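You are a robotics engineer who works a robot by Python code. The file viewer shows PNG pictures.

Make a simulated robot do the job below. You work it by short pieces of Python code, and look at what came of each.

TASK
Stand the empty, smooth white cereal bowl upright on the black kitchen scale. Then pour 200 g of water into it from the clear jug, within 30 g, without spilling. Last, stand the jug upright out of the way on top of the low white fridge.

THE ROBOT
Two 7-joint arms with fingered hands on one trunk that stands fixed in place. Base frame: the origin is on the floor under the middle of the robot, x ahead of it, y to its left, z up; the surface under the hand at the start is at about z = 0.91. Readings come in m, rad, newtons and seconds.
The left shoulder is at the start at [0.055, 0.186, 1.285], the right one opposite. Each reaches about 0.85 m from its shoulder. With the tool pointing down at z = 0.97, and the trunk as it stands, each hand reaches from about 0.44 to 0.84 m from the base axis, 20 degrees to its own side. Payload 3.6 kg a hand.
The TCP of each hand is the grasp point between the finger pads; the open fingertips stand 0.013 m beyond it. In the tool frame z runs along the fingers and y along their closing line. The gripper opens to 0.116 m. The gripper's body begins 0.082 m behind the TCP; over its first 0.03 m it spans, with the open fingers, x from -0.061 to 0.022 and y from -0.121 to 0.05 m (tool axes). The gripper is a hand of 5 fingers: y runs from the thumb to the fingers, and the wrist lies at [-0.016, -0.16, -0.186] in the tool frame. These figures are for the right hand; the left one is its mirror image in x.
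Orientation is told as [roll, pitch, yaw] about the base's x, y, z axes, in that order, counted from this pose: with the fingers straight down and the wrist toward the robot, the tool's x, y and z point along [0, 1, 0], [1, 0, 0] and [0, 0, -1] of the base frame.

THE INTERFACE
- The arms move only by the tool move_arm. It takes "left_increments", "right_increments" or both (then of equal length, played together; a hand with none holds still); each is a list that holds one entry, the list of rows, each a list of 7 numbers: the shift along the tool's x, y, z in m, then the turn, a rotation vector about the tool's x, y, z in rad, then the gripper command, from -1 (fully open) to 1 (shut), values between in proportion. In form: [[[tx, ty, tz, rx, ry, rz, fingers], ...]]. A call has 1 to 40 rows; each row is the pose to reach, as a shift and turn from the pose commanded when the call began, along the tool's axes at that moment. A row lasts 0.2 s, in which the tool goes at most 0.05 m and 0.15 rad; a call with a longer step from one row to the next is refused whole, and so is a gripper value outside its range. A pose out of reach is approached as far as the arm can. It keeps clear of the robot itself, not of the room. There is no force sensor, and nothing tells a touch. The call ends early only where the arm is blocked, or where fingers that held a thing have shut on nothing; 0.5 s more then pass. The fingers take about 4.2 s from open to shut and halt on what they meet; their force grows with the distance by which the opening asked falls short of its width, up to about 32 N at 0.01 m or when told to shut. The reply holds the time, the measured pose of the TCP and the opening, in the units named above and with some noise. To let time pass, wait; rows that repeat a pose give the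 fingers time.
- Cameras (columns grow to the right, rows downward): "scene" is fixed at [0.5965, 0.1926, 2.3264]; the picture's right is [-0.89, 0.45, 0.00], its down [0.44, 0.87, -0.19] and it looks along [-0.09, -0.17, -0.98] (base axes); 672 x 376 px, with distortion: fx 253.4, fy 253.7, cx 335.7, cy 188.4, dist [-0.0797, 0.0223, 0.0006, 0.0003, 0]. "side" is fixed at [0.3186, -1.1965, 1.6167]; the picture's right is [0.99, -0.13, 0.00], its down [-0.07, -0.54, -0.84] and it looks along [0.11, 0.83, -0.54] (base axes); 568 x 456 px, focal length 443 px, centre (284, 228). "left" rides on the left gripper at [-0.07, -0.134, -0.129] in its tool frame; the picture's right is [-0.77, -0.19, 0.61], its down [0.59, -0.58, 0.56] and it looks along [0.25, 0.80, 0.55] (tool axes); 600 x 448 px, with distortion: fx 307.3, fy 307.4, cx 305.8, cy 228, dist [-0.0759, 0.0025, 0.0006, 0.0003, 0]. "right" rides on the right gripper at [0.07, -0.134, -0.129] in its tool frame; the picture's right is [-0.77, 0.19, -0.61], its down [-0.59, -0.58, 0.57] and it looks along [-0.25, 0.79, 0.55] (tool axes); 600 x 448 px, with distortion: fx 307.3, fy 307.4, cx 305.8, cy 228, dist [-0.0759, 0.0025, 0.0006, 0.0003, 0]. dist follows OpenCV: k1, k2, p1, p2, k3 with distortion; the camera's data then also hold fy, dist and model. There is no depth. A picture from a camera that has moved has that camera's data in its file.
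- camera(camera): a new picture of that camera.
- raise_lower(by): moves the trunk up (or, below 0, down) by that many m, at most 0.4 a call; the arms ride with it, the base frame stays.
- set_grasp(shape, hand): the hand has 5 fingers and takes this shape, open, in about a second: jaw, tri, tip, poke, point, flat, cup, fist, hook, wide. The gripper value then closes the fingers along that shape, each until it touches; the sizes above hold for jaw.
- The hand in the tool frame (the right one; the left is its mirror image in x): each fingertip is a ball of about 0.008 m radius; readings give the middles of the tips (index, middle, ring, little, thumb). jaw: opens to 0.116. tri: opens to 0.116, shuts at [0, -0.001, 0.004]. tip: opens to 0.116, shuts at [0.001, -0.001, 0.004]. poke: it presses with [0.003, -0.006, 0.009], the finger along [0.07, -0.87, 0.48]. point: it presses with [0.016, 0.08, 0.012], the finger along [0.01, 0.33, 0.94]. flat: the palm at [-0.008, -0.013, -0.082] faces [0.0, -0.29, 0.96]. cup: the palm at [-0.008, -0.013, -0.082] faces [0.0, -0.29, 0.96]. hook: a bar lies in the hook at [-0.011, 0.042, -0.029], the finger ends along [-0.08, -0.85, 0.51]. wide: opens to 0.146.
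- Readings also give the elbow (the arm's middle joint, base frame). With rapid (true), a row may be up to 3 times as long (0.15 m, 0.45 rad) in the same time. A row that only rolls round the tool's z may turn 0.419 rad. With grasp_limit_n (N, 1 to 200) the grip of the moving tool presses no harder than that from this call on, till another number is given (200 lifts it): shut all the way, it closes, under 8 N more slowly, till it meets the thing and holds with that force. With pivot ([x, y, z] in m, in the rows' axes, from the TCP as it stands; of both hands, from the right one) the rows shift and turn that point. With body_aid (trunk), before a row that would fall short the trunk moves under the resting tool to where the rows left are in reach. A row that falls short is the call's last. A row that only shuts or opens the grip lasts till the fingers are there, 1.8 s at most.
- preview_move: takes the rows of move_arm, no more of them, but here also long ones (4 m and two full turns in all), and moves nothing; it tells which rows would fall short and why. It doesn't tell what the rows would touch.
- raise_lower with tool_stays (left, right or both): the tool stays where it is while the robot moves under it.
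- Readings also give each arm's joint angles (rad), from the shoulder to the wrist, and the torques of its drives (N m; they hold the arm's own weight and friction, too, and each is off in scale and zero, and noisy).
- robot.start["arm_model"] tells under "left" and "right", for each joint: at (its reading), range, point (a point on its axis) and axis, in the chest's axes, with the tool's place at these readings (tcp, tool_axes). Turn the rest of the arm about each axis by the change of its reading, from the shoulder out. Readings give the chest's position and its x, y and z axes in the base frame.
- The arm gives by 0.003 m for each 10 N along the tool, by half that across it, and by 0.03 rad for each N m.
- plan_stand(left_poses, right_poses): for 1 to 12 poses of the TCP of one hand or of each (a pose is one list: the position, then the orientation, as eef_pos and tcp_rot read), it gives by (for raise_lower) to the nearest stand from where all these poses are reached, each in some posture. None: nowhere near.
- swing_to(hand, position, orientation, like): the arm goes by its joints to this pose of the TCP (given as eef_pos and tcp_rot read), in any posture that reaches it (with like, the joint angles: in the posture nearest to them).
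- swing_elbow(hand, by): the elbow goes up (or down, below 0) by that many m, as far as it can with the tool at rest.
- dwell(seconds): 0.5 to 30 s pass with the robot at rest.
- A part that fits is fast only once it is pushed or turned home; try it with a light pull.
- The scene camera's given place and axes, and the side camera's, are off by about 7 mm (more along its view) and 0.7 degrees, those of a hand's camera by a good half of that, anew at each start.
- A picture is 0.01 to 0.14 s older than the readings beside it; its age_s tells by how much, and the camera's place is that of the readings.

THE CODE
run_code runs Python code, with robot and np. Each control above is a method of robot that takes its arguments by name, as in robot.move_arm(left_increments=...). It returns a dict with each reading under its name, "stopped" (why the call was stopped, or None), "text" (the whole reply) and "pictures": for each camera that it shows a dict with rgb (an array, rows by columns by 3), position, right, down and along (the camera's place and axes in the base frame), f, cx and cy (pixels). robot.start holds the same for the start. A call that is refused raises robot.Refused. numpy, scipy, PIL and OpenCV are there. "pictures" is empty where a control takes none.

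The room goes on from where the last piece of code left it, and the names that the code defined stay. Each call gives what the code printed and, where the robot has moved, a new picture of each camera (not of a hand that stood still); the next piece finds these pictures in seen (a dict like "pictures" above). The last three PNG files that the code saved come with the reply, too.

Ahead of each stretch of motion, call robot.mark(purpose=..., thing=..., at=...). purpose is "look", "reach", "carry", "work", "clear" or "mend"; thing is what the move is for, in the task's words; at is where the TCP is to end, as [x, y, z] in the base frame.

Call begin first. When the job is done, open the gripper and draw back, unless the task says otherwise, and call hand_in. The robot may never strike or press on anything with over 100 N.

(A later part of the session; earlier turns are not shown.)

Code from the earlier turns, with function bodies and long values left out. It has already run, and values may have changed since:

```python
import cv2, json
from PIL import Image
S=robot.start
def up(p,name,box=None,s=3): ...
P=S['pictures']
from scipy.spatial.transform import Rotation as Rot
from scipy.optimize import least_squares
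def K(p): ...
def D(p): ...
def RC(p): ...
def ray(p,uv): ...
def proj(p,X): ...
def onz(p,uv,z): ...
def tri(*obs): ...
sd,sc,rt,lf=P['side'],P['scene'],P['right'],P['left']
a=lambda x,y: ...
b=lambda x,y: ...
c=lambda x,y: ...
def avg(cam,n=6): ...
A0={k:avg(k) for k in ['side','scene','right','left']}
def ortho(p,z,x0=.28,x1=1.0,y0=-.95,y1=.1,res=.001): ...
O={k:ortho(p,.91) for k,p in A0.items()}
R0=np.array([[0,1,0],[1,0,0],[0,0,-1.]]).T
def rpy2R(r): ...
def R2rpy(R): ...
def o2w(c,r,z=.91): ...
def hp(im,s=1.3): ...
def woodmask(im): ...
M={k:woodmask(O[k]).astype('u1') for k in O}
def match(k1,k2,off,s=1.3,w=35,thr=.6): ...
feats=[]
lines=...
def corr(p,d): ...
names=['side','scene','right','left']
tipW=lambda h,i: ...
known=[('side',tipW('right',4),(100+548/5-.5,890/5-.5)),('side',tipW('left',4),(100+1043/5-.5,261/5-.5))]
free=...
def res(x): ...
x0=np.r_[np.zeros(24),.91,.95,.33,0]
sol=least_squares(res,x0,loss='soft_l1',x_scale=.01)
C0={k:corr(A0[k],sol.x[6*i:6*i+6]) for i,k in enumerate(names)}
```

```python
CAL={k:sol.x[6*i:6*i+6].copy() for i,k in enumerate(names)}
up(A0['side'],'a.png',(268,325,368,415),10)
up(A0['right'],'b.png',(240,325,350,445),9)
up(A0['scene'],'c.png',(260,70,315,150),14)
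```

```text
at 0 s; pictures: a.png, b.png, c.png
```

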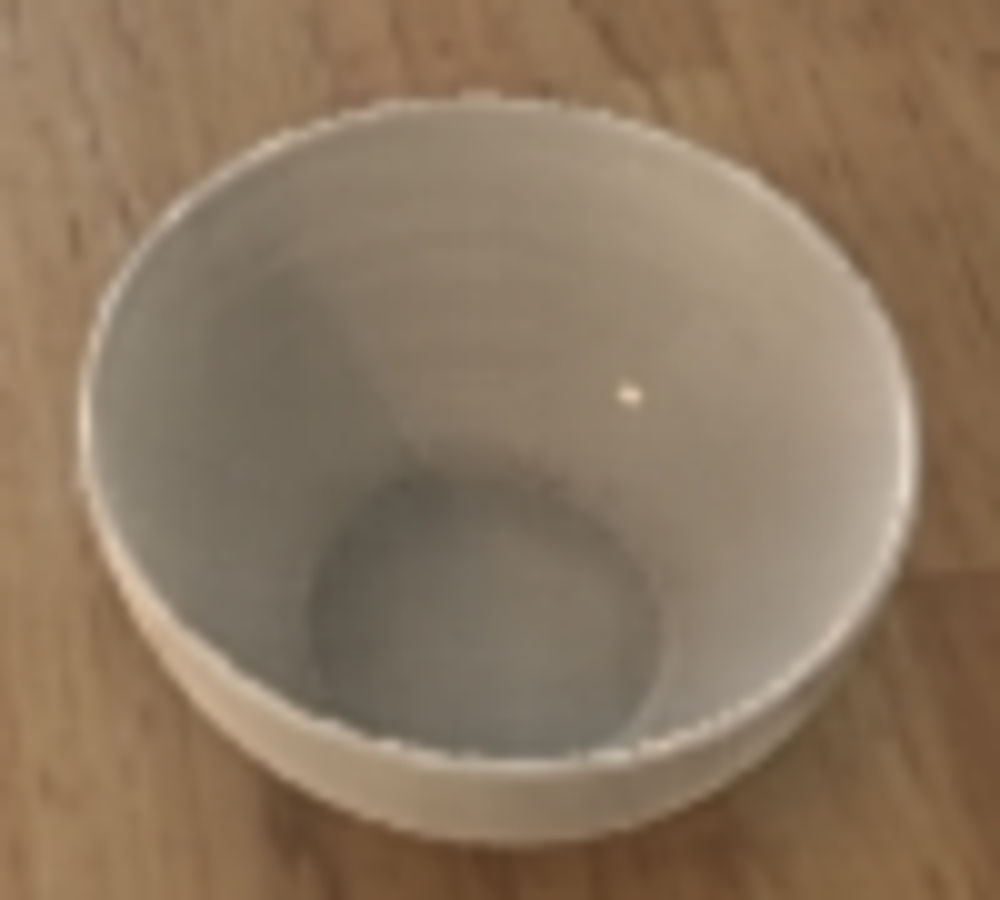

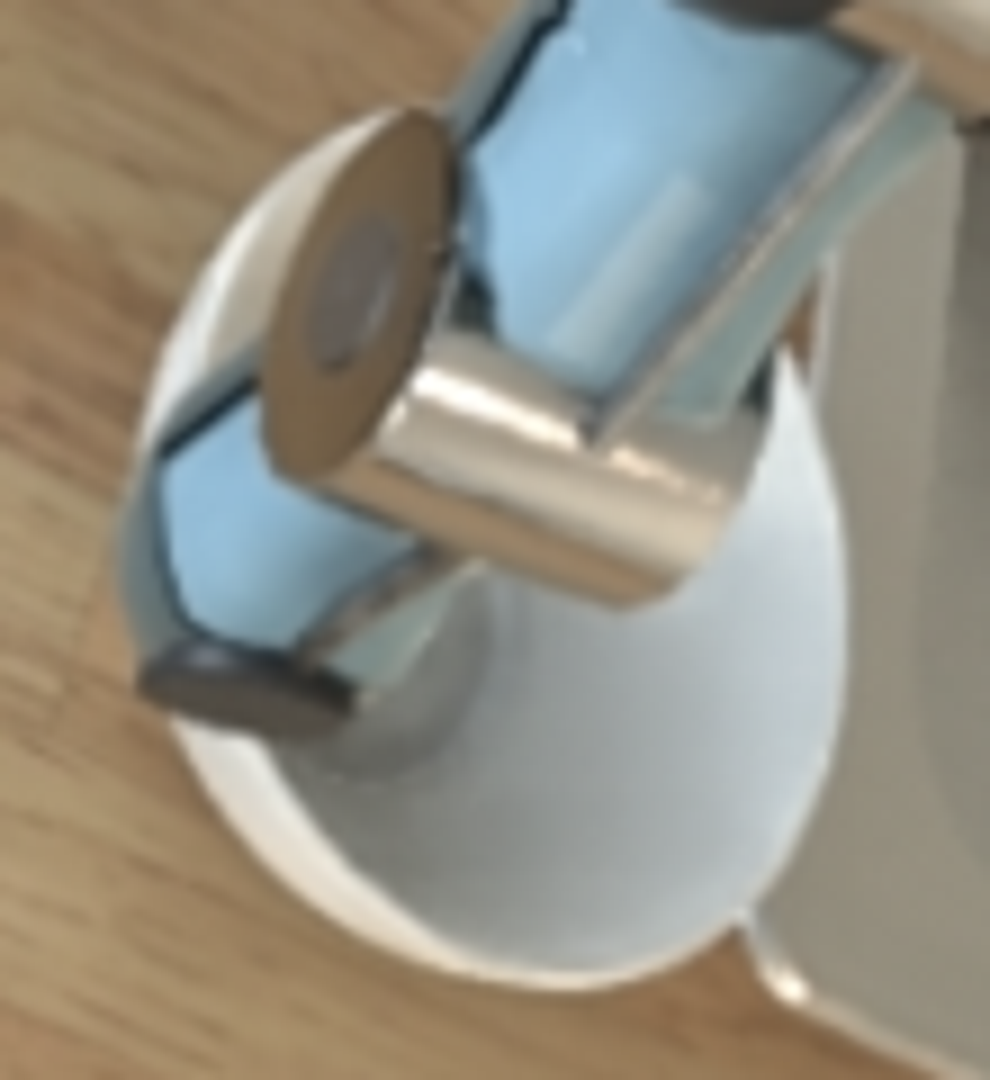

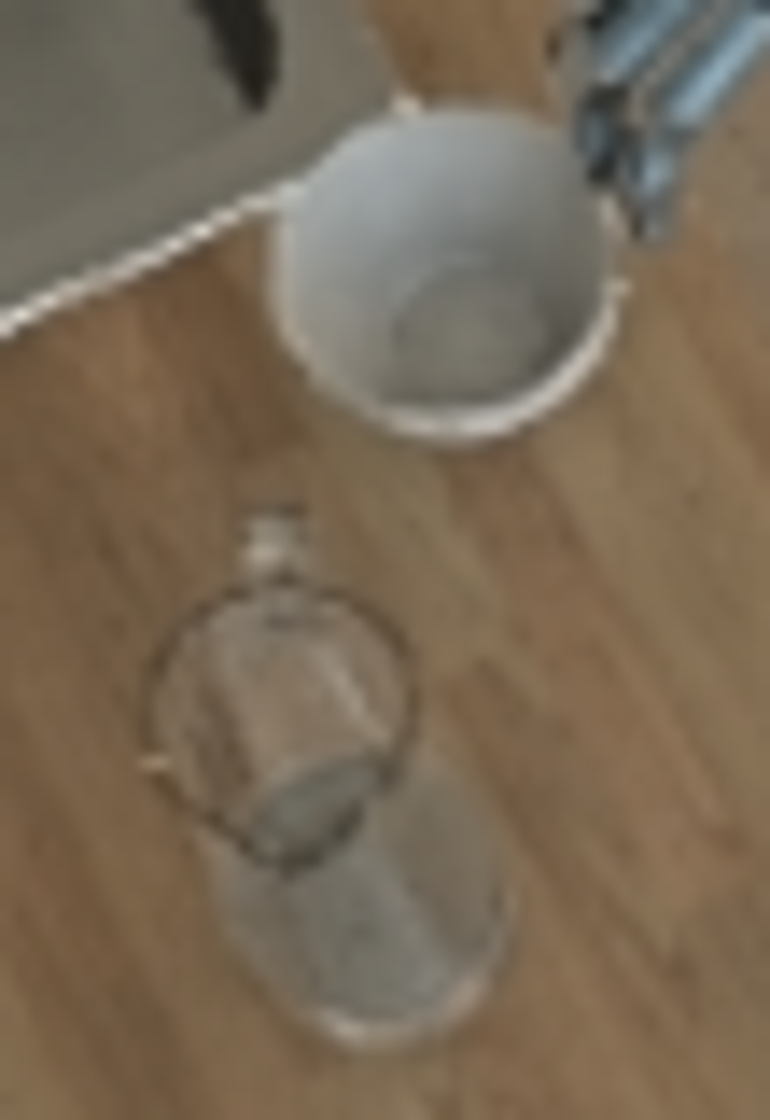

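```python
def px(pts,x0,y0,s): return np.array(pts,float)/s+[x0-.5,y0-.5]
def fitcirc(obs,x0):
    f=lambda x:np.concatenate([np.linalg.norm(onz(p,uv,x[2])[:,:2]-x[:2],axis=1)-x[3] for p,uv in obs])
    s=least_squares(f,x0);return s.x,np.abs(s.fun).max()
sd,sc,rt,lf=[C0[k] for k in names]
print('bowl rim',fitcirc([(sd,px([(80,420),(170,205),(480,93),(755,178),(918,450),(820,665),(520,772),(200,665)],268,325,10)),
 (rt,px([(385,112),(210,260),(848,620),(810,400),(750,905),(570,990)],240,325,9)),
 (sc,px([(270,260),(450,103),(350,135),(620,260),(325,385)],260,70,14))],[.44,-.68,.99,.07]))
print('bowl floor',fitcirc([(sd,px([(308,620),(480,472),(662,630),(620,520),(350,520),(635,725)],268,325,10)),(sc,px([(390,340),(470,265),(550,335)],260,70,14)),(rt,px([(497,620),(450,735),(370,780)],240,325,9))],[.44,-.68,.92,.03]))
print('jug rim',fitcirc([(sd,px([(255,290),(300,365),(400,412),(530,432),(660,408),(738,320)],320,195,10)),
 (rt,px([(600,385),(680,475),(780,540),(890,570),(975,530),(1003,440),(960,320),(880,235)],160,150,8)),
 (sc,px([(148,710),(190,620),(280,585),(370,615),(415,700)],260,70,14))],[.6,-.44,1.12,.05]))
print('water',fitcirc([(sd,px([(180,890),(250,785),(390,750),(560,795),(660,920),(600,1045),(300,1030),(215,965)],320,195,10)),
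 (rt,px([(350,597),(500,640),(600,745),(630,860),(590,970),(470,1022),(300,970),(200,855),(168,750),(220,640)],160,150,8))],[.6,-.44,.96,.05]))
print('logo',tri((sd,proj(A0['side'],o2w(209,450))),(rt,proj(A0['right'],o2w(227,434)))))
for z in [.925,.93,.935]:
  print(z,[onz(sd,proj(A0['side'],o2w(*q)),z) for q in [(126,540),(302,540),(215,431),(215,656),(179,619),(243,646),(268,633)]], onz(rt,proj(A0['right'],o2w(319,500)),z),onz(rt,proj(A0['right'],o2w(230,414)),z),onz(lf,proj(A0['left'],o2w(167,455)),z))
```

```text
bowl rim (array([ 0.4471, -0.6734,  0.9778,  0.0753]), np.float64(0.001937823136997488))
bowl floor (array([ 0.4475, -0.6738,  0.9185,  0.0341]), np.float64(0.0019879398238247525))
jug rim (array([ 0.5949, -0.4435,  1.1201,  0.0499]), np.float64(0.001497956116677579))
water (array([ 0.5955, -0.4436,  0.9545,  0.0557]), np.float64(0.0024793360296862035))
logo (array([ 0.5412, -0.1505,  0.9286]), [array([-0.1,  0.1]), array([ 0.1, -0.2])])
0.925 [array([ 0.4554, -0.0649,  0.925 ]), array([ 0.4559, -0.2334,  0.925 ]), array([ 0.5612, -0.1502,  0.925 ]), array([ 0.3433, -0.1498,  0.925 ]), array([ 0.3791, -0.1154,  0.925 ]), array([ 0.353 , -0.1767,  0.925 ]), array([ 0.3657, -0.2006,  0.925 ])] [ 0.4808 -0.2349  0.925 ] [ 0.5619 -0.152   0.925 ] [ 0.5373 -0.066   0.925 ]
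0.93 [array([ 0.4544, -0.073 ,  0.93  ]), array([ 0.4549, -0.2403,  0.93  ]), array([ 0.5595, -0.1577,  0.93  ]), array([ 0.3431, -0.1573,  0.93  ]), array([ 0.3787, -0.1232,  0.93  ]), array([ 0.3528, -0.184 ,  0.93  ]), array([ 0.3653, -0.2078,  0.93  ])] [ 0.478  -0.2367  0.93  ] [ 0.5582 -0.1547  0.93  ] [ 0.5366 -0.0661  0.93  ]
0.935 [array([ 0.4535, -0.0812,  0.935 ]), array([ 0.454 , -0.2472,  0.935 ]), array([ 0.5577, -0.1652,  0.935 ]), array([ 0.343 , -0.1649,  0.935 ]), array([ 0.3782, -0.131 ,  0.935 ]), array([ 0.3526, -0.1913,  0.935 ]), array([ 0.365 , -0.2149,  0.935 ])] [ 0.4751 -0.2385  0.935 ] [ 0.5546 -0.1574  0.935 ] [ 0.536  -0.0662  0.935 ]
at 0 s; pictures: none, as the robot has not moved
```

```python
JC=np.array([.595,-.4435])
print('handle scene',onz(sc,px([(275,540)],260,70,14),1.07), onz(sc,px([(290,865)],260,70,14),1.121))
def onplane(p,uv,P0,n):
    d=np.atleast_2d(ray(p,uv));t=((P0-p['position'])@n)/(d@n);return p['position']+d*t[:,None]
hin=px([(830,680),(900,710),(950,770),(972,840),(960,885),(910,930),(820,962),(720,975),(670,930)],160,150,8)
hout=px([(925,595),(1000,665),(1040,770),(1040,870),(1000,950),(930,1000),(830,1020),(720,1045),(600,1005)],160,150,8)
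im=Image.fromarray(sd['rgb']).crop((320,195,410,325)).resize((900,1300),Image.BICUBIC);im=np.array(im)
for az,col in [(68,(255,0,0)),(72,(0,255,0)),(76,(0,0,255))]:
    u=np.array([np.cos(np.radians(az)),np.sin(np.radians(az)),0]);n=np.array([-u[1],u[0],0])
    for nm,h in(('in',hin),('out',hout)):
        W=onplane(rt,h,np.r_[JC,1],n)
        if az==72: print(nm,np.c_[(W-np.r_[JC,0])@u,W[:,2]-.91])
        for q in proj(sd,W): cv2.circle(im,tuple(((q+.5-[320,195])*10).astype(int).tolist()),4,col,-1)
Image.fromarray(im).save('a.png')
# silhouette profile
def prof(p,uv):
    out=[]
    for d in ray(p,uv):
        o=p['position'];t=((JC-o[:2])@d[:2])/(d[:2]@d[:2]);X=o+t*d;out.append((X[2]-.91,np.linalg.norm(X[:2]-JC)))
    return np.array(out)
print(prof(sd,px([(250,290),(246,400),(235,480),(205,600),(175,720),(160,810),(158,900),(160,1000),(168,1070)],320,195,10)))
print(prof(sd,px([(738,320),(718,420),(708,500),(703,650),(700,800),(692,900),(670,1000),(640,1110)],320,195,10)))
W=onz(rt,px([(560,310),(553,230),(556,150),(575,115),(600,108),(680,135),(780,172)],160,150,8),1.121);v=W[:,:2]-JC;print(np.c_[np.degrees(np.arctan2(v[:,1],v[:,0])),np.linalg.norm(v,axis=1)])
W=onz(sd,px([(300,215),(380,180),(450,155),(490,150),(540,157),(620,200),(700,255)],320,195,10),1.121);v=W[:,:2]-JC;print(np.c_[np.degrees(np.arctan2(v[:,1],v[:,0])),np.linalg.norm(v,axis=1)])
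Image.fromarray(np.hstack([ortho(C0[k],1.12,.5,.69,-.58,-.35,.0005) for k in names[:3]])).save('b.png')
```

```text
handle scene [[ 0.5667 -0.536   1.07  ]] [[ 0.6163 -0.3867  1.121 ]]
in [[-0.0492  0.1617]
 [-0.0633  0.1701]
 [-0.0788  0.1694]
 [-0.0921  0.1613]
 [-0.0973  0.1509]
 [-0.0976  0.1322]
 [-0.0902  0.1064]
 [-0.0777  0.0807]
 [-0.063   0.0784]]
out [[-0.0507  0.1942]
 [-0.0704  0.1964]
 [-0.0906  0.1864]
 [-0.1055  0.1693]
 [-0.1127  0.1471]
 [-0.1114  0.123 ]
 [-0.101   0.0968]
 [-0.0892  0.0655]
 [-0.0641  0.0444]]
[[ 0.2064  0.0501]
 [ 0.1786  0.0489]
 [ 0.1577  0.0497]
 [ 0.1251  0.0539]
 [ 0.0913  0.0584]
 [ 0.0652  0.0601]
 [ 0.0386  0.0589]
 [ 0.0081  0.0565]
 [-0.0136  0.0533]]
[[ 0.213   0.0498]
 [ 0.188   0.049 ]
 [ 0.1677  0.0496]
 [ 0.1291  0.0535]
 [ 0.089   0.058 ]
 [ 0.0608  0.0598]
 [ 0.0309  0.0587]
 [-0.0037  0.0561]]
[[131.6378   0.0514]
 [109.424    0.0509]
 [ 86.8458   0.0569]
 [ 74.8132   0.0606]
 [ 67.7448   0.0604]
 [ 51.6194   0.0524]
 [ 25.5792   0.0491]]
[[132.6912   0.0476]
 [103.7335   0.0483]
 [ 83.2628   0.0556]
 [ 74.2807   0.0584]
 [ 63.556    0.0579]
 [ 40.5676   0.0494]
 [ 10.0666   0.0481]]
at 0 s; pictures: a.png, b.png
```

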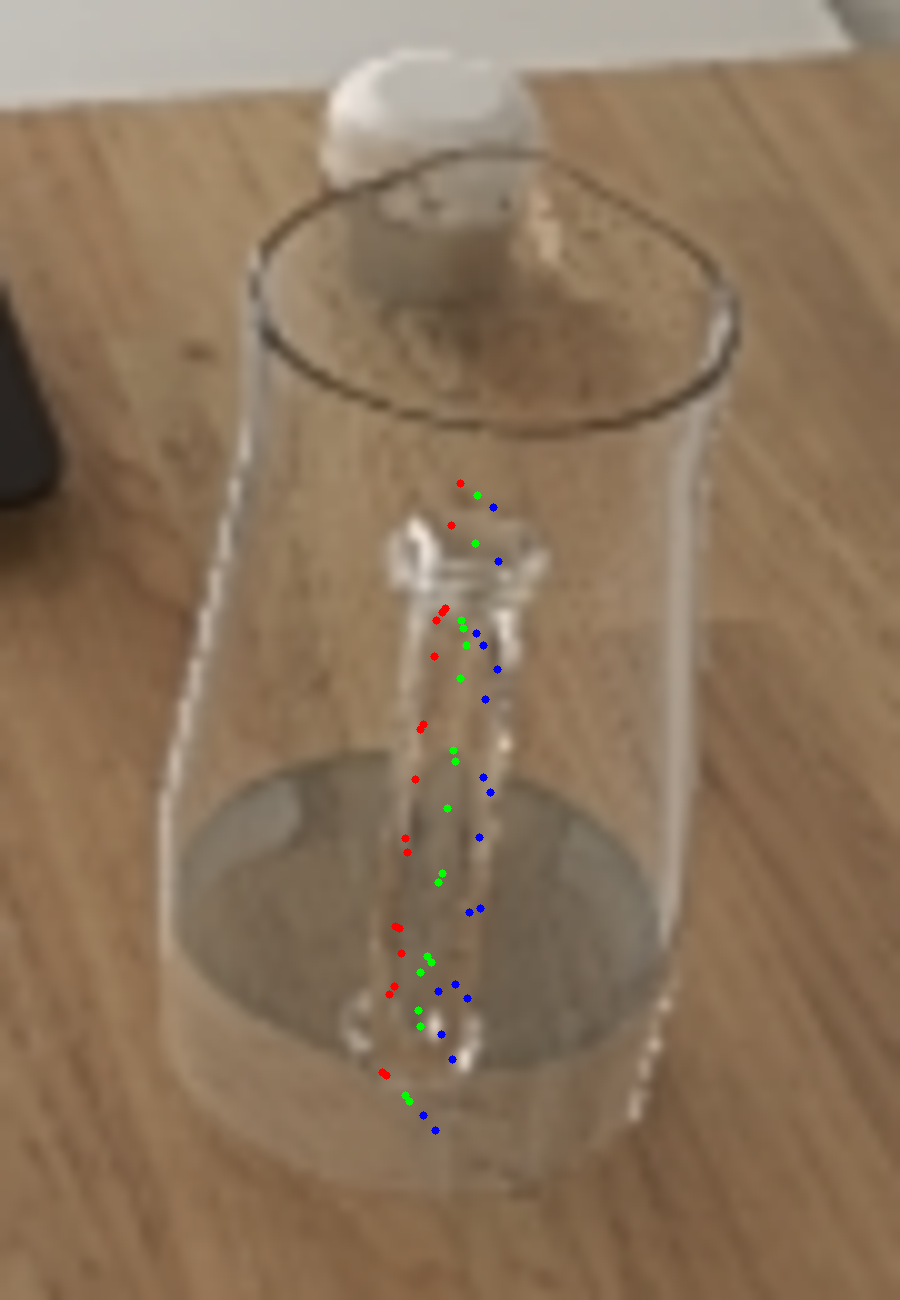

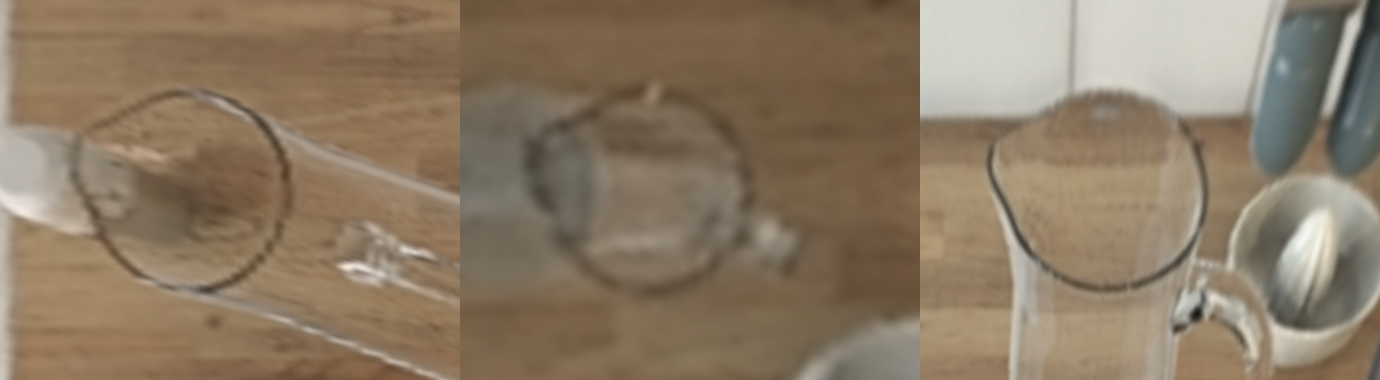

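```python
AM=S['arm_model']
def unit(v): v=np.array(v,float); return v/np.linalg.norm(v)
def rv(ax,deg): return Rot.from_rotvec(unit(ax)*np.radians(deg)).as_matrix()
def rod(a,t):
    Kx=np.array([[0,-a[2],a[1]],[a[2],0,-a[0]],[-a[1],a[0],0]]);return np.eye(3)+np.sin(t)*Kx+(1-np.cos(t))*Kx@Kx
def chest(st): return np.array(st['chest position']),np.array(st['chest axes']).T
def fk(h,q,ch):
    m=AM[h];R=ch[1].copy();t=ch[0].copy();pts=[];axs=[]
    for i in range(7):
        p=np.array(m['point'][i]);ax=unit(m['axis'][i]);pts.append(R@p+t);axs.append(R@ax)
        Ri=rod(ax,q[i]-m['at'][i]);t=t+R@(p-Ri@p);R=R@Ri
    return R@np.array(m['tcp'])+t,R@np.array(m['tool_axes']).T,np.array(pts),np.array(axs)
def ik(h,p,R,q0,ch,it=80,mid=.02):
    lo,hi=np.array(AM[h]['range']).T;q=np.array(q0,float)
    for k in range(it):
        p1,R1,pts,axs=fk(h,q,ch);e=np.r_[p-p1,.25*Rot.from_matrix(R@R1.T).as_rotvec()]
        J=np.r_[np.cross(axs,p1-pts).T,.25*axs.T];Ji=J.T@np.linalg.inv(J@J.T+1e-4*np.eye(6))
        u=(2*q-lo-hi)/(hi-lo);dq=Ji@e+((np.eye(7)-Ji@J)@(-mid*5*u**5) if k<it-10 else 0)
        q=np.clip(q+dq*min(1,.3/max(abs(dq).max(),1e-9)),lo+.02,hi-.02)
    return q,np.linalg.norm(e),pts
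CH=chest(S)
print(fk('right',S['right_joint angles'],CH)[:3])
def az(a): return np.array([np.cos(np.radians(a)),np.sin(np.radians(a)),0])
Z=np.array([0,0,1.])
# jug frame: x=spout, z=up, origin at the base
def jugR(a,tilt=0): return rv(Z,a)@rv([0,1,0],tilt)
def grip(off=28,pitch=12,h=.10,deep=.008):
    y=az(-off);x=-Z;z=np.cross(x,y);R=np.c_[x,y,z]@rv([0,1,0],pitch)
    return z*deep+Z*h,R
LIP=np.array([.06,0,.211])
def toolpose(o,Rj,G): return o+Rj@G[0],Rj@G[1]
G=grip()
rng=np.random.default_rng(0)
for dz in [0,.12]:
  ch=(CH[0]+[0,0,dz],CH[1])
  for seed in ([0,.6,.5,1.5,1.5,-1,-1.5],[0,.6,.5,1.5,-1.5,1,1.5]):
    q=seed;print('dz',dz)
    seq=[('grasp',np.r_[JC,.91],jugR(72))]
    for t in [40,70,88]:
        Rj=jugR(90,t);seq.append(('pour%d'%t,np.array([.475,-.185,1.03+(88-t)*.002])-Rj@LIP,Rj))
    seq+=[('over',np.array([.55,-.1,1.05]),jugR(105)),('fridge',np.array([.55,.16,.845]),jugR(115))]
    for n,o,Rj in seq:
        p,R=toolpose(o,Rj,G);q,e,pts=ik('right',p,R,q,ch);print(n,q.round(2),round(e,4),'elb',pts[3].round(2),'wr',pts[5].round(3))
```

```text
(array([ 0.3457, -0.4764,  1.2702]), array([[ 0.    ,  1.    , -0.0003],
       [ 1.    , -0.    ,  0.0008],
       [ 0.0008, -0.0003, -1.    ]]), array([[ 0.034 , -0.1243,  1.2657],
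       [ 0.031 , -0.1922,  1.266 ],
       [ 0.023 , -0.2831,  1.2451],
       [ 0.0207, -0.5019,  1.219 ],
       [ 0.0759, -0.5186,  1.2965],
       [ 0.1856, -0.4928,  1.4566],
       [ 0.2265, -0.4927,  1.4198]]))
dz 0
grasp [ 0.08  0.71  0.16  1.64  1.   -0.34 -1.7 ] 0.0 elb [ 0.08 -0.4   1.03] wr [ 0.361 -0.432  1.065]
pour40 [-0.19  0.93  0.09  2.4   0.47 -0.76 -1.56] 0.0 elb [ 0.   -0.44  1.08] wr [ 0.249 -0.314  1.161]
pour70 [-0.08  1.15 -0.16  2.46  0.1  -0.99 -1.56] 0.0 elb [ 0.04 -0.48  1.13] wr [ 0.249 -0.279  1.16 ]
pour88 [ 0.09  1.2  -0.43  2.49 -0.11 -1.21 -1.66] 0.0 elb [ 0.08 -0.48  1.14] wr [ 0.249 -0.246  1.149]
over [ 0.38  0.72 -0.21  2.25  0.69 -0.78 -1.16] 0.0 elb [ 0.17 -0.38  1.05] wr [ 0.347 -0.218  1.205]
fridge [ 0.43  0.14 -0.75  1.55  0.11 -0.3  -1.15] 0.0 elb [ 0.18 -0.21  0.98] wr [0.371 0.009 1.   ]
dz 0
grasp [ 0.12  0.52  0.34  1.65 -2.09  0.52  1.18] 0.0 elb [ 0.09 -0.36  1.  ] wr [ 0.361 -0.432  1.065]
pour40 [-0.09  0.43  0.31  2.41 -2.47  1.07  1.01] 0.0 elb [ 0.02 -0.33  0.99] wr [ 0.249 -0.314  1.161]
pour70 [-0.05  0.3   0.24  2.46 -2.8   1.21  0.57] 0.0 elb [ 0.03 -0.29  0.97] wr [ 0.249 -0.279  1.161]
pour88 [ 0.02 -0.14  0.31  2.49 -2.84  1.24 -0.08] 0.0577 elb [ 0.05 -0.16  0.95] wr [ 0.247 -0.246  1.151]
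over [ 0.35  0.29  0.05  2.24 -2.38  1.09  1.55] 0.0 elb [ 0.16 -0.27  0.99] wr [ 0.347 -0.217  1.205]
fridge [ 0.25 -0.14 -0.42  1.54 -2.47  0.45  1.02] 0.0 elb [ 0.12 -0.13  0.97] wr [0.371 0.009 1.   ]
dz 0.12
grasp [ 0.18  0.32  0.45  1.29  1.55 -0.51 -2.78] 0.0 elb [ 0.11 -0.3   1.1 ] wr [ 0.361 -0.432  1.065]
pour40 [-0.27  0.68 -0.05  2.15  0.39 -0.48 -1.84] 0.0 elb [-0.03 -0.39  1.15] wr [ 0.249 -0.314  1.161]
pour70 [-0.2   0.82 -0.27  2.19 -0.2  -0.7  -1.68] 0.0 elb [-0.01 -0.42  1.17] wr [ 0.249 -0.279  1.16 ]
pour88 [-0.07  0.92 -0.52  2.2  -0.47 -0.94 -1.66] 0.0 elb [ 0.03 -0.43  1.18] wr [ 0.249 -0.246  1.149]
over [ 0.23  0.73 -0.42  2.06  0.54 -0.4  -1.2 ] 0.0 elb [ 0.12 -0.39  1.15] wr [ 0.347 -0.218  1.205]
fridge [ 0.44  0.05 -0.79  1.07  0.25  0.13 -1.35] 0.0 elb [ 0.17 -0.18  1.1 ] wr [0.371 0.009 1.   ]
dz 0.12
grasp [ 0.14  0.43  0.3   1.29 -1.42  0.39  0.34] 0.0 elb [ 0.1  -0.33  1.11] wr [ 0.361 -0.432  1.065]
pour40 [-0.22  0.19  0.26  2.15 -2.38  0.79  0.55] 0.0 elb [-0.02 -0.26  1.08] wr [ 0.249 -0.314  1.161]
pour70 [-0.18 -0.07  0.31  2.2  -2.69  0.86  0.04] 0.0 elb [-0.01 -0.18  1.08] wr [ 0.249 -0.279  1.161]
pour88 [-0.17 -0.27  0.32  2.19 -2.84  0.77 -0.35] 0.0004 elb [-0.   -0.12  1.08] wr [ 0.249 -0.246  1.149]
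over [ 0.12  0.19 -0.01  2.05 -2.25  0.82  1.15] 0.0 elb [ 0.09 -0.25  1.08] wr [ 0.347 -0.218  1.205]
fridge [ 0.68  0.2  -1.28  1.08 -1.61 -0.4   1.  ] 0.0 elb [ 0.24 -0.21  1.14] wr [0.371 0.009 1.   ]
at 0 s; pictures: none, as the robot has not moved
```

```python
def pose(st,h): return np.array(st[h+'_eef_pos']),rpy2R(st[h+'_tcp_rot'])
def intool(cam,uv,ps,x):
    p,R=ps;return ((onplane(cam,uv,p+R[:,0]*x,R[:,0])-p)@R)
pr,pl=pose(S,'right'),pose(S,'left')
print('R little',intool(sd,px([(742,682),(843,787),(897,835),(945,862)],100,0,5),pr,-.055))
print('R ring',intool(sd,px([(778,650),(925,748),(930,890)],100,0,5),pr,-.037))
print('R thumb',intool(sd,px([(598,680),(587,753),(553,843),(548,890)],100,0,5),pr,-.008))
print('L index',intool(sd,px([(1218,62),(1300,150),(1300,218),(1297,258)],100,0,5),pl,-.017))
print('L thumb',intool(sd,px([(1108,50),(1083,158),(1048,220),(1043,261)],100,0,5),pl,-.008))
print('L palm',intool(sd,px([(1140,72),(1190,88),(1040,42),(1180,10)],100,0,5),pl,-.017))
up(A0['side'],'a.png',(270,0,380,65),12)
up(A0['side'],'b.png',(130,50,310,195),7)
up(A0['left'],'c.png',(130,130,380,420),4)
```

```text
R little [[-0.055   0.002  -0.091 ]
 [-0.055   0.033  -0.0537]
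 [-0.055   0.0504 -0.0357]
 [-0.055   0.0664 -0.0249]]
R ring [[-0.037   0.0147 -0.0941]
 [-0.037   0.062  -0.058 ]
 [-0.037   0.0638 -0.0058]]
R thumb [[-0.008  -0.0436 -0.0758]
 [-0.008  -0.0494 -0.0501]
 [-0.008  -0.0637 -0.0176]
 [-0.008  -0.0671  0.0002]]
L index [[-0.017   0.0148 -0.0915]
 [-0.017   0.0598 -0.0507]
 [-0.017   0.0628 -0.0187]
 [-0.017   0.063   0.0007]]
L thumb [[-0.008  -0.0384 -0.0967]
 [-0.008  -0.049  -0.048 ]
 [-0.008  -0.0659 -0.0193]
 [-0.008  -0.0679  0.0003]]
L palm [[-0.017  -0.0239 -0.0878]
 [-0.017   0.0015 -0.0802]
 [-0.017  -0.0738 -0.1019]
 [-0.017  -0.0056 -0.1147]]
at 0 s; pictures: a.png, b.png, c.png
```

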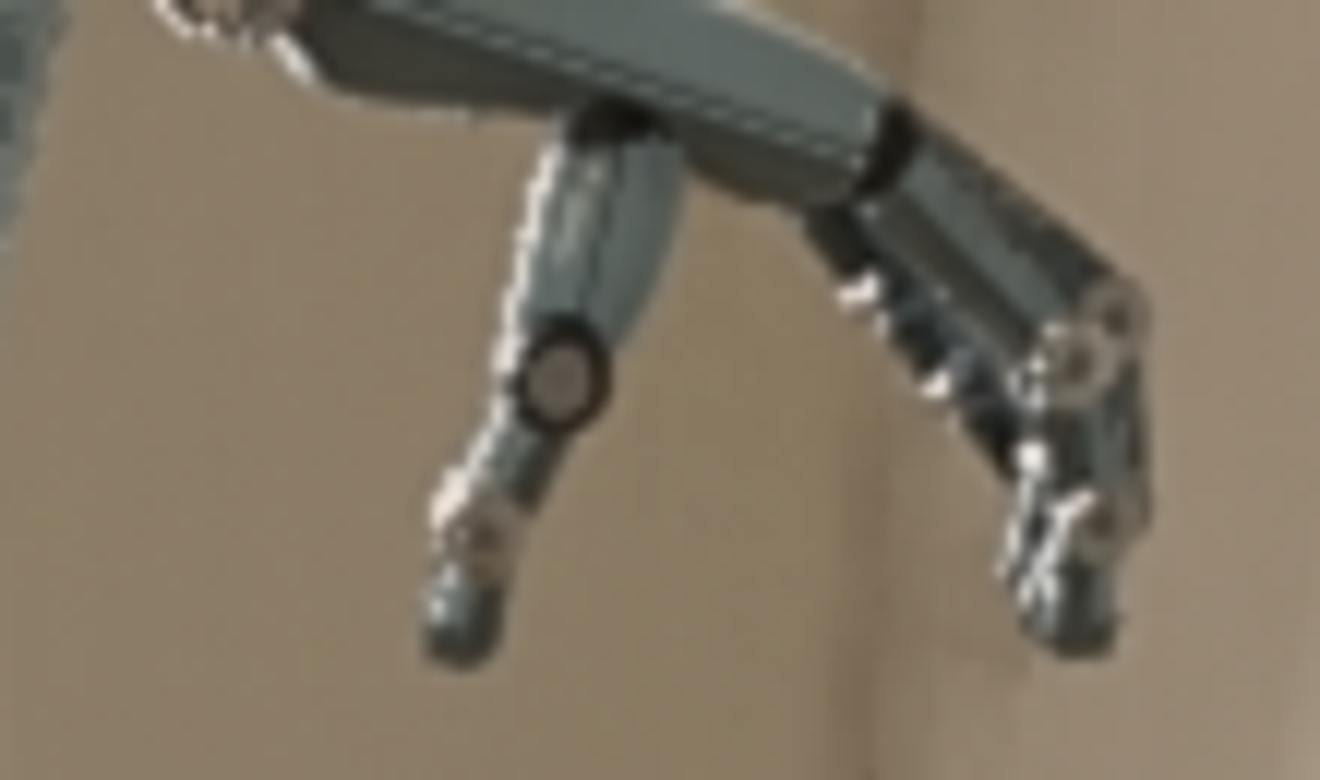

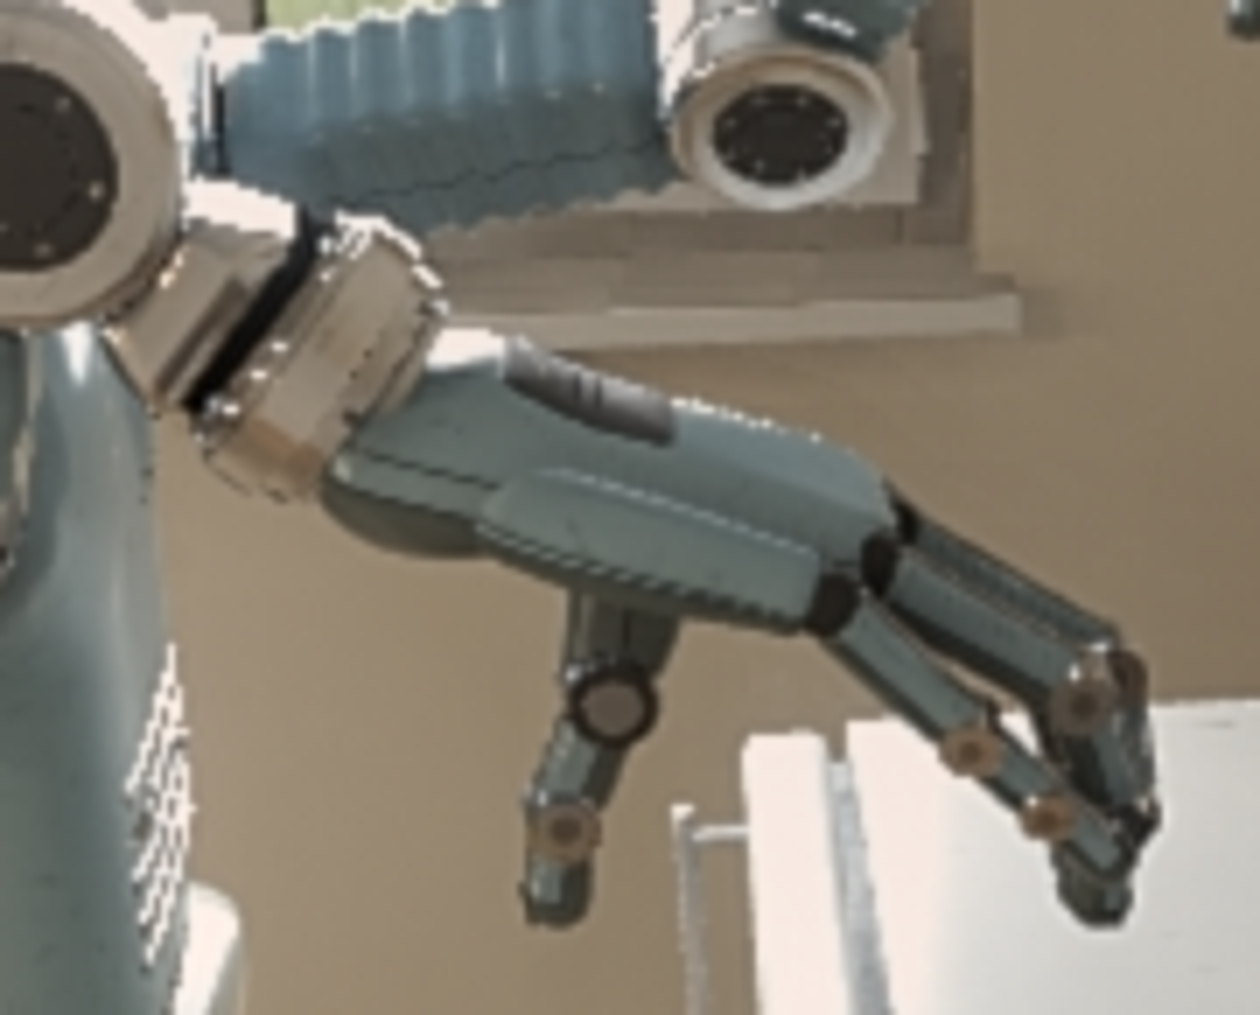

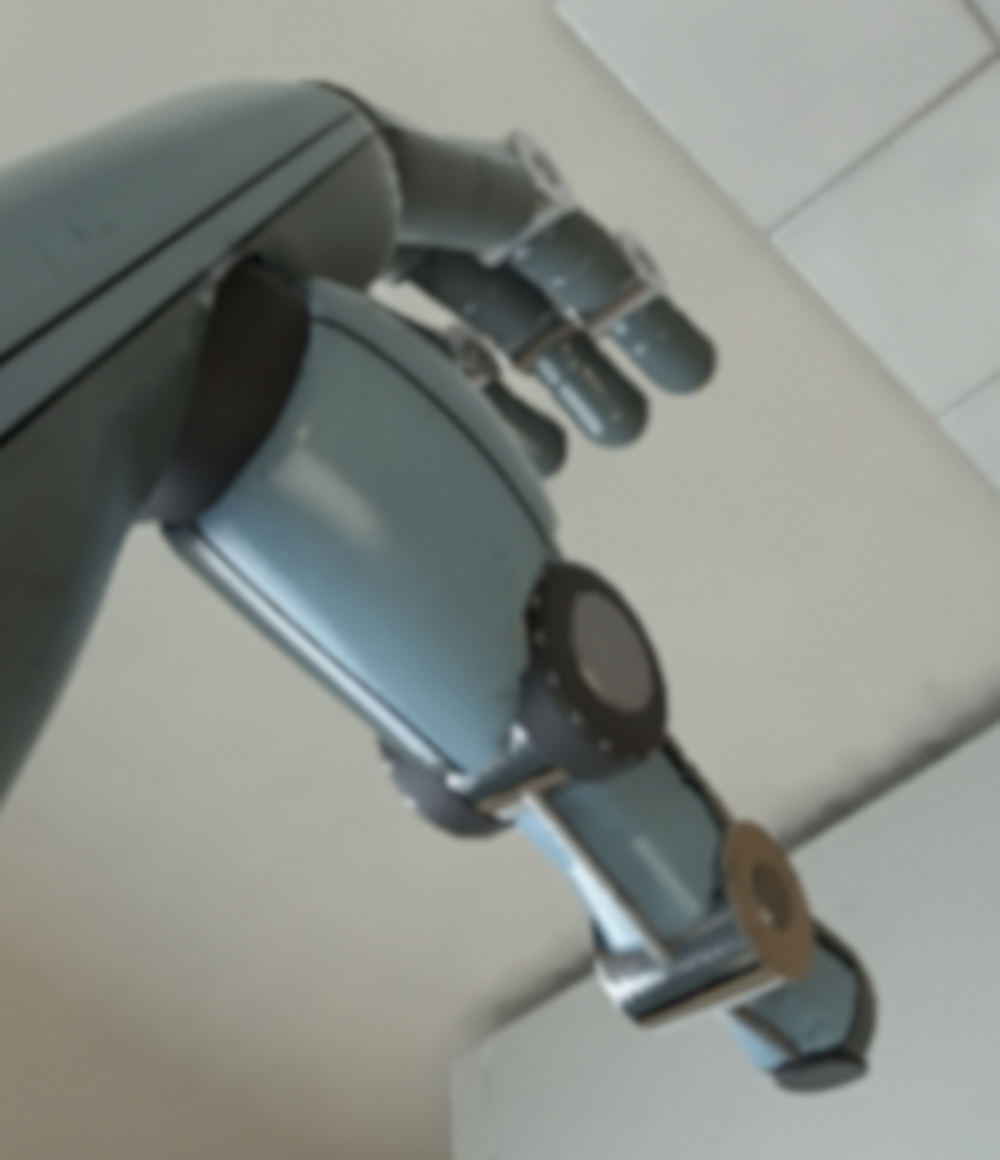

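```python
BC=np.array([.4472,-.6735])
# silhouette rays: each gives r(z) >= wall; the envelope is the wall
zs=np.arange(.915,.979,.005)
for p,uv in [(sd,px([(130,610),(190,700),(260,765),(370,822),(510,848),(650,822),(760,755),(830,680),(880,600)],268,325,10)),(rt,px([(170,720),(220,810),(290,890),(370,945),(440,975)],240,325,9))]:
    for q in uv: print(np.array([np.linalg.norm(onz(p,q,z)[:2]-BC) for z in zs]))
print(zs-.909)
JZ=np.array([0,.008,.035,.063,.09,.127,.16,.183,.211]);JRo=np.array([.054,.0565,.0588,.06,.0582,.0537,.0497,.0489,.05])
def jugr(z,th): return np.interp(z,JZ,JRo)+.0105*np.clip((z-.17)/.041,0,1)**1.5*np.exp(-(th/.38)**2)
g=np.mgrid[-.062:.062:.001,-.062:.062:.001,.0065:.211:.001].reshape(3,-1).T
g=g[np.hypot(g[:,0],g[:,1])<jugr(g[:,2],np.arctan2(g[:,1],g[:,0]))-.003]
print('water ml',(g[:,2]<.0455).sum()/1e3)
def keep(t,head=0):
    up_=np.array([-np.sin(np.radians(t)),0,np.cos(np.radians(t))]);zz=np.linspace(.1,.211,60)
    weir=(np.c_[jugr(zz,0)-.003,0*zz,zz]@up_)
    return (g@up_<weir.max()+head).sum()/1e3,(g@up_<weir[-1]+head).sum()/1e3
for t in range(62,94,2): print(t,keep(t),keep(t,.003))
```

```text
[0.0662 0.066  0.066  0.0663 0.0667 0.0674 0.0682 0.0693 0.0705 0.072  0.0736 0.0753 0.0773]
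[0.0569 0.058  0.0593 0.0608 0.0625 0.0643 0.0663 0.0685 0.0707 0.0731 0.0756 0.0782 0.0808]
[0.0511 0.0533 0.0556 0.058  0.0606 0.0633 0.066  0.0688 0.0717 0.0747 0.0777 0.0807 0.0838]
[0.0464 0.0496 0.0528 0.0561 0.0593 0.0626 0.066  0.0693 0.0727 0.0761 0.0794 0.0828 0.0862]
[0.0457 0.0492 0.0526 0.0561 0.0595 0.063  0.0664 0.0699 0.0733 0.0768 0.0802 0.0837 0.0872]
[0.049  0.0515 0.0543 0.057  0.0599 0.0629 0.0659 0.0689 0.072  0.0752 0.0783 0.0815 0.0848]
[0.0556 0.0568 0.0582 0.0597 0.0615 0.0634 0.0654 0.0676 0.0699 0.0724 0.0749 0.0775 0.0802]
[0.0645 0.0643 0.0644 0.0648 0.0653 0.0661 0.067  0.0682 0.0695 0.0711 0.0727 0.0746 0.0766]
[0.0755 0.0743 0.0733 0.0725 0.0719 0.0715 0.0713 0.0714 0.0716 0.0721 0.0728 0.0737 0.0748]
[0.0457 0.0488 0.0519 0.0551 0.0582 0.0613 0.0645 0.0676 0.0708 0.074  0.0771 0.0803 0.0835]
[0.0482 0.0508 0.0534 0.0562 0.059  0.0618 0.0647 0.0676 0.0705 0.0735 0.0764 0.0795 0.0825]
[0.0536 0.0553 0.0571 0.059  0.0611 0.0633 0.0656 0.0679 0.0704 0.0729 0.0755 0.0781 0.0808]
[0.0608 0.0614 0.0622 0.0632 0.0643 0.0656 0.0671 0.0687 0.0705 0.0723 0.0743 0.0765 0.0787]
[0.0683 0.068  0.0679 0.068  0.0683 0.0688 0.0695 0.0704 0.0714 0.0727 0.074  0.0756 0.0772]
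[0.006 0.011 0.016 0.021 0.026 0.031 0.036 0.041 0.046 0.051 0.056 0.061 0.066]
water ml 369.715
62 (np.float64(876.776), np.float64(876.776)) (np.float64(931.372), np.float64(931.372))
64 (np.float64(792.982), np.float64(792.982)) (np.float64(848.97), np.float64(848.97))
66 (np.float64(707.695), np.float64(707.695)) (np.float64(763.609), np.float64(763.609))
68 (np.float64(623.753), np.float64(623.137)) (np.float64(678.445), np.float64(677.815))
70 (np.float64(545.791), np.float64(540.158)) (np.float64(599.525), np.float64(593.373))
72 (np.float64(474.641), np.float64(460.015)) (np.float64(526.904), np.float64(510.942))
74 (np.float64(409.774), np.float64(383.36)) (np.float64(460.189), np.float64(431.335))
76 (np.float64(350.333), np.float64(311.669)) (np.float64(399.123), np.float64(355.521))
78 (np.float64(294.244), np.float64(243.121)) (np.float64(341.151), np.float64(284.214))
80 (np.float64(241.44), np.float64(180.789)) (np.float64(286.1), np.float64(218.032))
82 (np.float64(192.583), np.float64(124.842)) (np.float64(235.39), np.float64(157.589))
84 (np.float64(148.786), np.float64(76.278)) (np.float64(189.365), np.float64(103.928))
86 (np.float64(110.009), np.float64(36.89)) (np.float64(147.688), np.float64(58.282))
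88 (np.float64(76.036), np.float64(9.169)) (np.float64(110.719), np.float64(22.971))
90 (np.float64(45.54), np.float64(0.0)) (np.float64(76.379), np.float64(2.053))
92 (np.float64(24.108), np.float64(0.0)) (np.float64(50.732), np.float64(0.113))
at 0 s; pictures: none, as the robot has not moved
```

```python
from scipy.ndimage import gaussian_filter1d
CMD={h:[np.array(S[h+'_eef_pos']),R0.copy(),-1.] for h in('left','right')}
ST=S
def dense(wps,blend=.25,v=.04,w=.12):
    """waypoints (p,R,g) -> dense rounded path, timed in rows"""
    Ps=[];Qs=[];Gs=[]
    for (p0,Ra,g0),(p1,Rb,g1) in zip(wps[:-1],wps[1:]):
        r=Rot.from_matrix(Rb@Ra.T).as_rotvec();L=max(np.linalg.norm(p1-p0)/v,np.linalg.norm(r)/w,.2)
        for s in np.linspace(0,1,int(L*30)+2)[:-1]:
            Ps.append(p0+s*(p1-p0));Qs.append(Rot.from_rotvec(r*s).as_matrix()@Ra);Gs.append(g0+s*(g1-g0))
    Ps.append(wps[-1][0]);Qs.append(wps[-1][1]);Gs.append(wps[-1][2])
    X=np.c_[np.array(Ps),np.array(Qs).reshape(-1,9),Gs];sg=max(blend*30,.1);pad=int(4*sg)+2
    X=gaussian_filter1d(np.pad(X,((pad,pad),(0,0)),'edge'),sg,axis=0,mode='nearest')
    return X[:,:3],Rot.from_matrix(X[:,3:12].reshape(-1,3,3)),X[:,12]
def path(wps,v=.04,w=.12,blend=.7,ramp=2.5,ramp2=None,nmin=2):
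    Pp,Rr,Gg=dense(wps,blend,v,w);ramp2=ramp if ramp2 is None else ramp2
    ds=np.maximum(np.linalg.norm(np.diff(Pp,axis=0),axis=1)/v,(Rr[1:]*Rr[:-1].inv()).magnitude()/w)+1e-9
    s=np.r_[0,np.cumsum(ds)];n=max(nmin,int(np.ceil(s[-1]+(ramp+ramp2)/2)))
    t=np.linspace(0,n,n*50+1);vel=np.sin(np.clip(t/ramp,0,1)*np.pi/2)**2*np.sin(np.clip((n-t)/ramp2,0,1)*np.pi/2)**2
    u=np.cumsum(vel);u=u/u[-1]*s[-1];out=[]
    for k in range(1,n+1):
        f=np.interp(u[k*50],s,np.arange(len(s)));i=min(int(f),len(s)-2);f-=i
        out.append((Pp[i]*(1-f)+Pp[i+1]*f,(Rot.from_rotvec((Rr[i+1]*Rr[i].inv()).as_rotvec()*f)*Rr[i]).as_matrix(),float(np.clip(Gg[i]*(1-f)+Gg[i+1]*f,-1,1))))
    return out
def rows(h,ps):
    p0,Rc,_=CMD[h]
    return [[[float(x) for x in np.r_[Rc.T@(p-p0),Rot.from_matrix(Rc.T@R).as_rotvec(),round(g,4)]] for p,R,g in ps]]
def show(st,hs=('right',)):
    print('t',st['time'],'stopped',st['stopped'],'chest',st['chest position'])
    for h in hs:
        p,R=pose(st,h);print(h,p,'err',p-CMD[h][0],np.degrees(Rot.from_matrix(R@CMD[h][1].T).as_rotvec()).round(2),'gap',st[h+'_finger_gap'],'\n q',st[h+'_joint angles'],'tau',st[h+'_joint torques'],'elbow',st[h+'_elbow'],'\n tips',st[h+'_fingertips'])
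def go(quiet=False,**kw):
    global ST
    hs=[h for h in('left','right') if h in kw];ps={h:kw.pop(h) for h in hs}
    ST=robot.move_arm(**{h+'_increments':rows(h,ps[h]) for h in hs},**kw)
    for h in hs: CMD[h]=list(ps[h][-1])
    if not quiet or ST['stopped']: show(ST,hs)
    if ST['stopped']: print(ST['text'])
    return ST
def prev(h,ps): print(robot.preview_move(**{h+'_increments':rows(h,ps)})['text'])
def cur(h,g=None): return (CMD[h][0],CMD[h][1],CMD[h][2] if g is None else g)
def gv(gap,mx=.116): return 1-2*gap/mx
def mark(pu,th,at): robot.mark(purpose=pu,thing=th,at=[float(x) for x in at])
# corrected cameras
HC={h:(RC(A0[h])@CAL[h][:3],RC(A0[h])@CAL[h][3:]) for h in('left','right')}
def cal(k,p): return corr(p,CAL[k]) if k in('side','scene') else corr(p,np.r_[RC(p).T@HC[k][0],RC(p).T@HC[k][1]])
def bowlgrip(c,z0,psi,alpha=33,beta=20,r=.0645,h=.043):
    o=az(psi);y=o*np.cos(np.radians(alpha))-Z*np.sin(np.radians(alpha));z=-o*np.sin(np.radians(alpha))-Z*np.cos(np.radians(alpha))
    R=np.c_[np.cross(y,z),y,z]@rv([0,1,0],-beta)
    return np.r_[c,z0]+o*r+Z*h+R[:,0]*.004,R
pB,RB=bowlgrip(BC,.909,85)
print(pB,RB,'wrist',pB+RB@[-.016,-.16,-.186],'cam',pB+RB@[.07,-.134,-.129])
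dB=unit(az(85)*np.sin(np.radians(22))+Z*np.cos(np.radians(22)))
q=S['right_joint angles']
for n,(p,R) in [('pre',(pB+dB*.085,RB)),('grasp',(pB,RB)),('mid',bowlgrip([.40,-.44],.97,85)),('scale',bowlgrip([.472,-.151],.927,85)),('scale60',bowlgrip([.472,-.151],.927,60)),('scale110',bowlgrip([.472,-.151],.927,110))]:
    q,e,pts=ik('right',p,R,q,CH);print(n,q.round(2),round(e,4),'elb',pts[3].round(2),'wr',pts[5].round(3))
pre=pB+dB*.085
print('knuckles',[pre+RB@k for k in([-.06,.03,-.10],[-.04,.065,-.05],[.02,.065,-.05],[-.05,.045,-.02])])
ps=path([cur('right'),(pre+[-.02,.0,.10],RB,gv(.045)),(pre,RB,gv(.045))],blend=1.5)
print(len(ps));prev('right',ps+[(pB,RB,gv(.045)),(*bowlgrip([.40,-.44],.97,85),1),(*bowlgrip([.472,-.151],.927,85),1)])
```

```text
[ 0.449  -0.6097  0.9509] [[-0.9524  0.0731  0.2961]
 [-0.1037  0.8355 -0.5397]
 [-0.2868 -0.5446 -0.7881]] wrist [ 0.3975 -0.6413  1.1892] cam [ 0.3344 -0.6593  1.1054]
pre [ 0.53  1.43 -0.29  1.05  1.74 -1.51 -2.04] 0.0 elb [ 0.14 -0.49  1.24] wr [ 0.4   -0.609  1.268]
grasp [ 0.56  1.3  -0.35  0.78  1.68 -1.44 -2.25] 0.0 elb [ 0.16 -0.48  1.21] wr [ 0.397 -0.641  1.19 ]
mid [ 0.15  1.61 -0.17  1.97  1.72 -1.14 -1.31] 0.0 elb [ 0.08 -0.5   1.28] wr [ 0.35  -0.408  1.251]
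scale [ 1.08  0.92 -1.05  1.96  1.19 -1.27 -0.49] 0.0 elb [ 0.29 -0.38  1.2 ] wr [ 0.422 -0.119  1.208]
scale60 [ 1.23  0.9  -1.22  1.87  1.12 -1.26 -0.01] 0.0 elb [ 0.31 -0.36  1.23] wr [ 0.441 -0.101  1.208]
scale110 [ 1.19  1.06 -1.23  2.02  1.43 -1.08 -0.95] 0.0 elb [ 0.28 -0.4   1.25] wr [ 0.413 -0.143  1.208]
knuckles [array([ 0.4815, -0.4927,  1.1093]), array([ 0.4798, -0.4925,  1.0451]), array([ 0.4227, -0.4987,  1.0279]), array([ 0.4968, -0.5244,  1.0353])]
19
every row is in reach
right fingertips at the last pose, as now bent (base frame): [[0.471, -0.035, 0.926], [0.489, -0.033, 0.932], [0.505, -0.029, 0.941], [0.514, -0.016, 0.961], [0.469, -0.145, 1.002]]
at 0 s; pictures: scene, side
```

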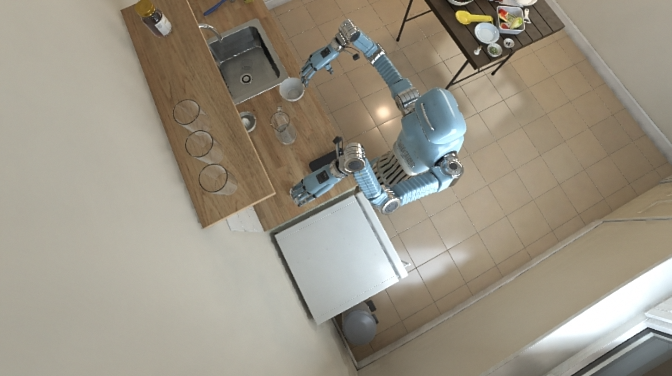

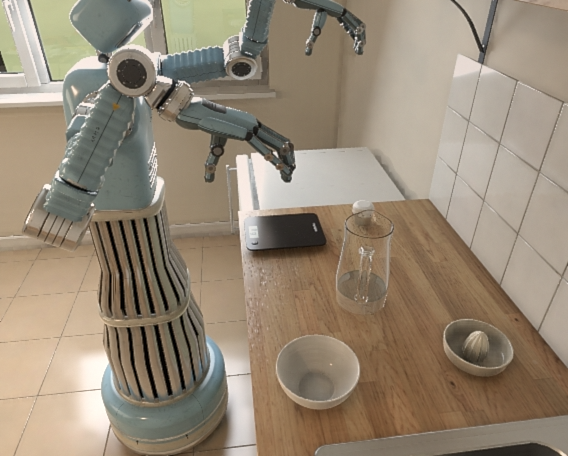

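```python
mark('reach','white cereal bowl',pB)
go(right=ps)
def snap(k,n=1): return cal(k,avg(k,n))
def circ(c,z,r,n=72): t=np.linspace(0,2*np.pi,n,endpoint=False);return np.c_[c[0]+r*np.cos(t),c[1]+r*np.sin(t),np.full(n,z)]
def tips(st,h='right'): p,R=pose(st,h);return p+np.array(st[h+'_fingertips'])@R.T
def over(p,name,box,s,*sets):
    im=np.array(Image.fromarray(p['rgb']).crop(box).resize(((box[2]-box[0])*s,(box[3]-box[1])*s),Image.BICUBIC))
    for X,col in zip(sets,[(255,0,0),(0,255,0),(0,0,255),(255,255,0)]*3):
        for q in proj(p,np.atleast_2d(X)): cv2.circle(im,tuple(np.clip((q+.5-box[:2])*s,-1e4,1e4).astype(int).tolist()),2,col,-1)
    Image.fromarray(im).save(name)
r1=snap('right',2);s1=snap('side',2);ST1=ST
over(r1,'a.png',(0,0,600,448),2,circ(BC,.9778,.0753),tips(ST))
over(s1,'b.png',(220,200,420,420),5,circ(BC,.9778,.0753),tips(ST))
```

```text
t 4.3 stopped None chest [0.0144, -0.0002, 1.2665]
right [ 0.4514 -0.578   1.0306] err [-0.0004 -0.0001  0.0009] [-0.01 -0.04  0.06] gap 0.0451 
 q [0.494, 1.325, -0.051, 1.045, 1.538, -1.634, -2.025] tau [8.63, 15.58, 6.64, 2.27, 0.69, 0.12, 0.16] elbow [0.1453, -0.4838, 1.2134] 
 tips [[0.0075, 0.0309, 0.0041], [-0.0096, 0.03, 0.0055], [-0.0265, 0.0305, -0.0011], [-0.0425, 0.0336, -0.0175], [0.0001, -0.0308, 0.0052]]
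at 4 s; pictures: scene, right, side, a.png, b.png
```

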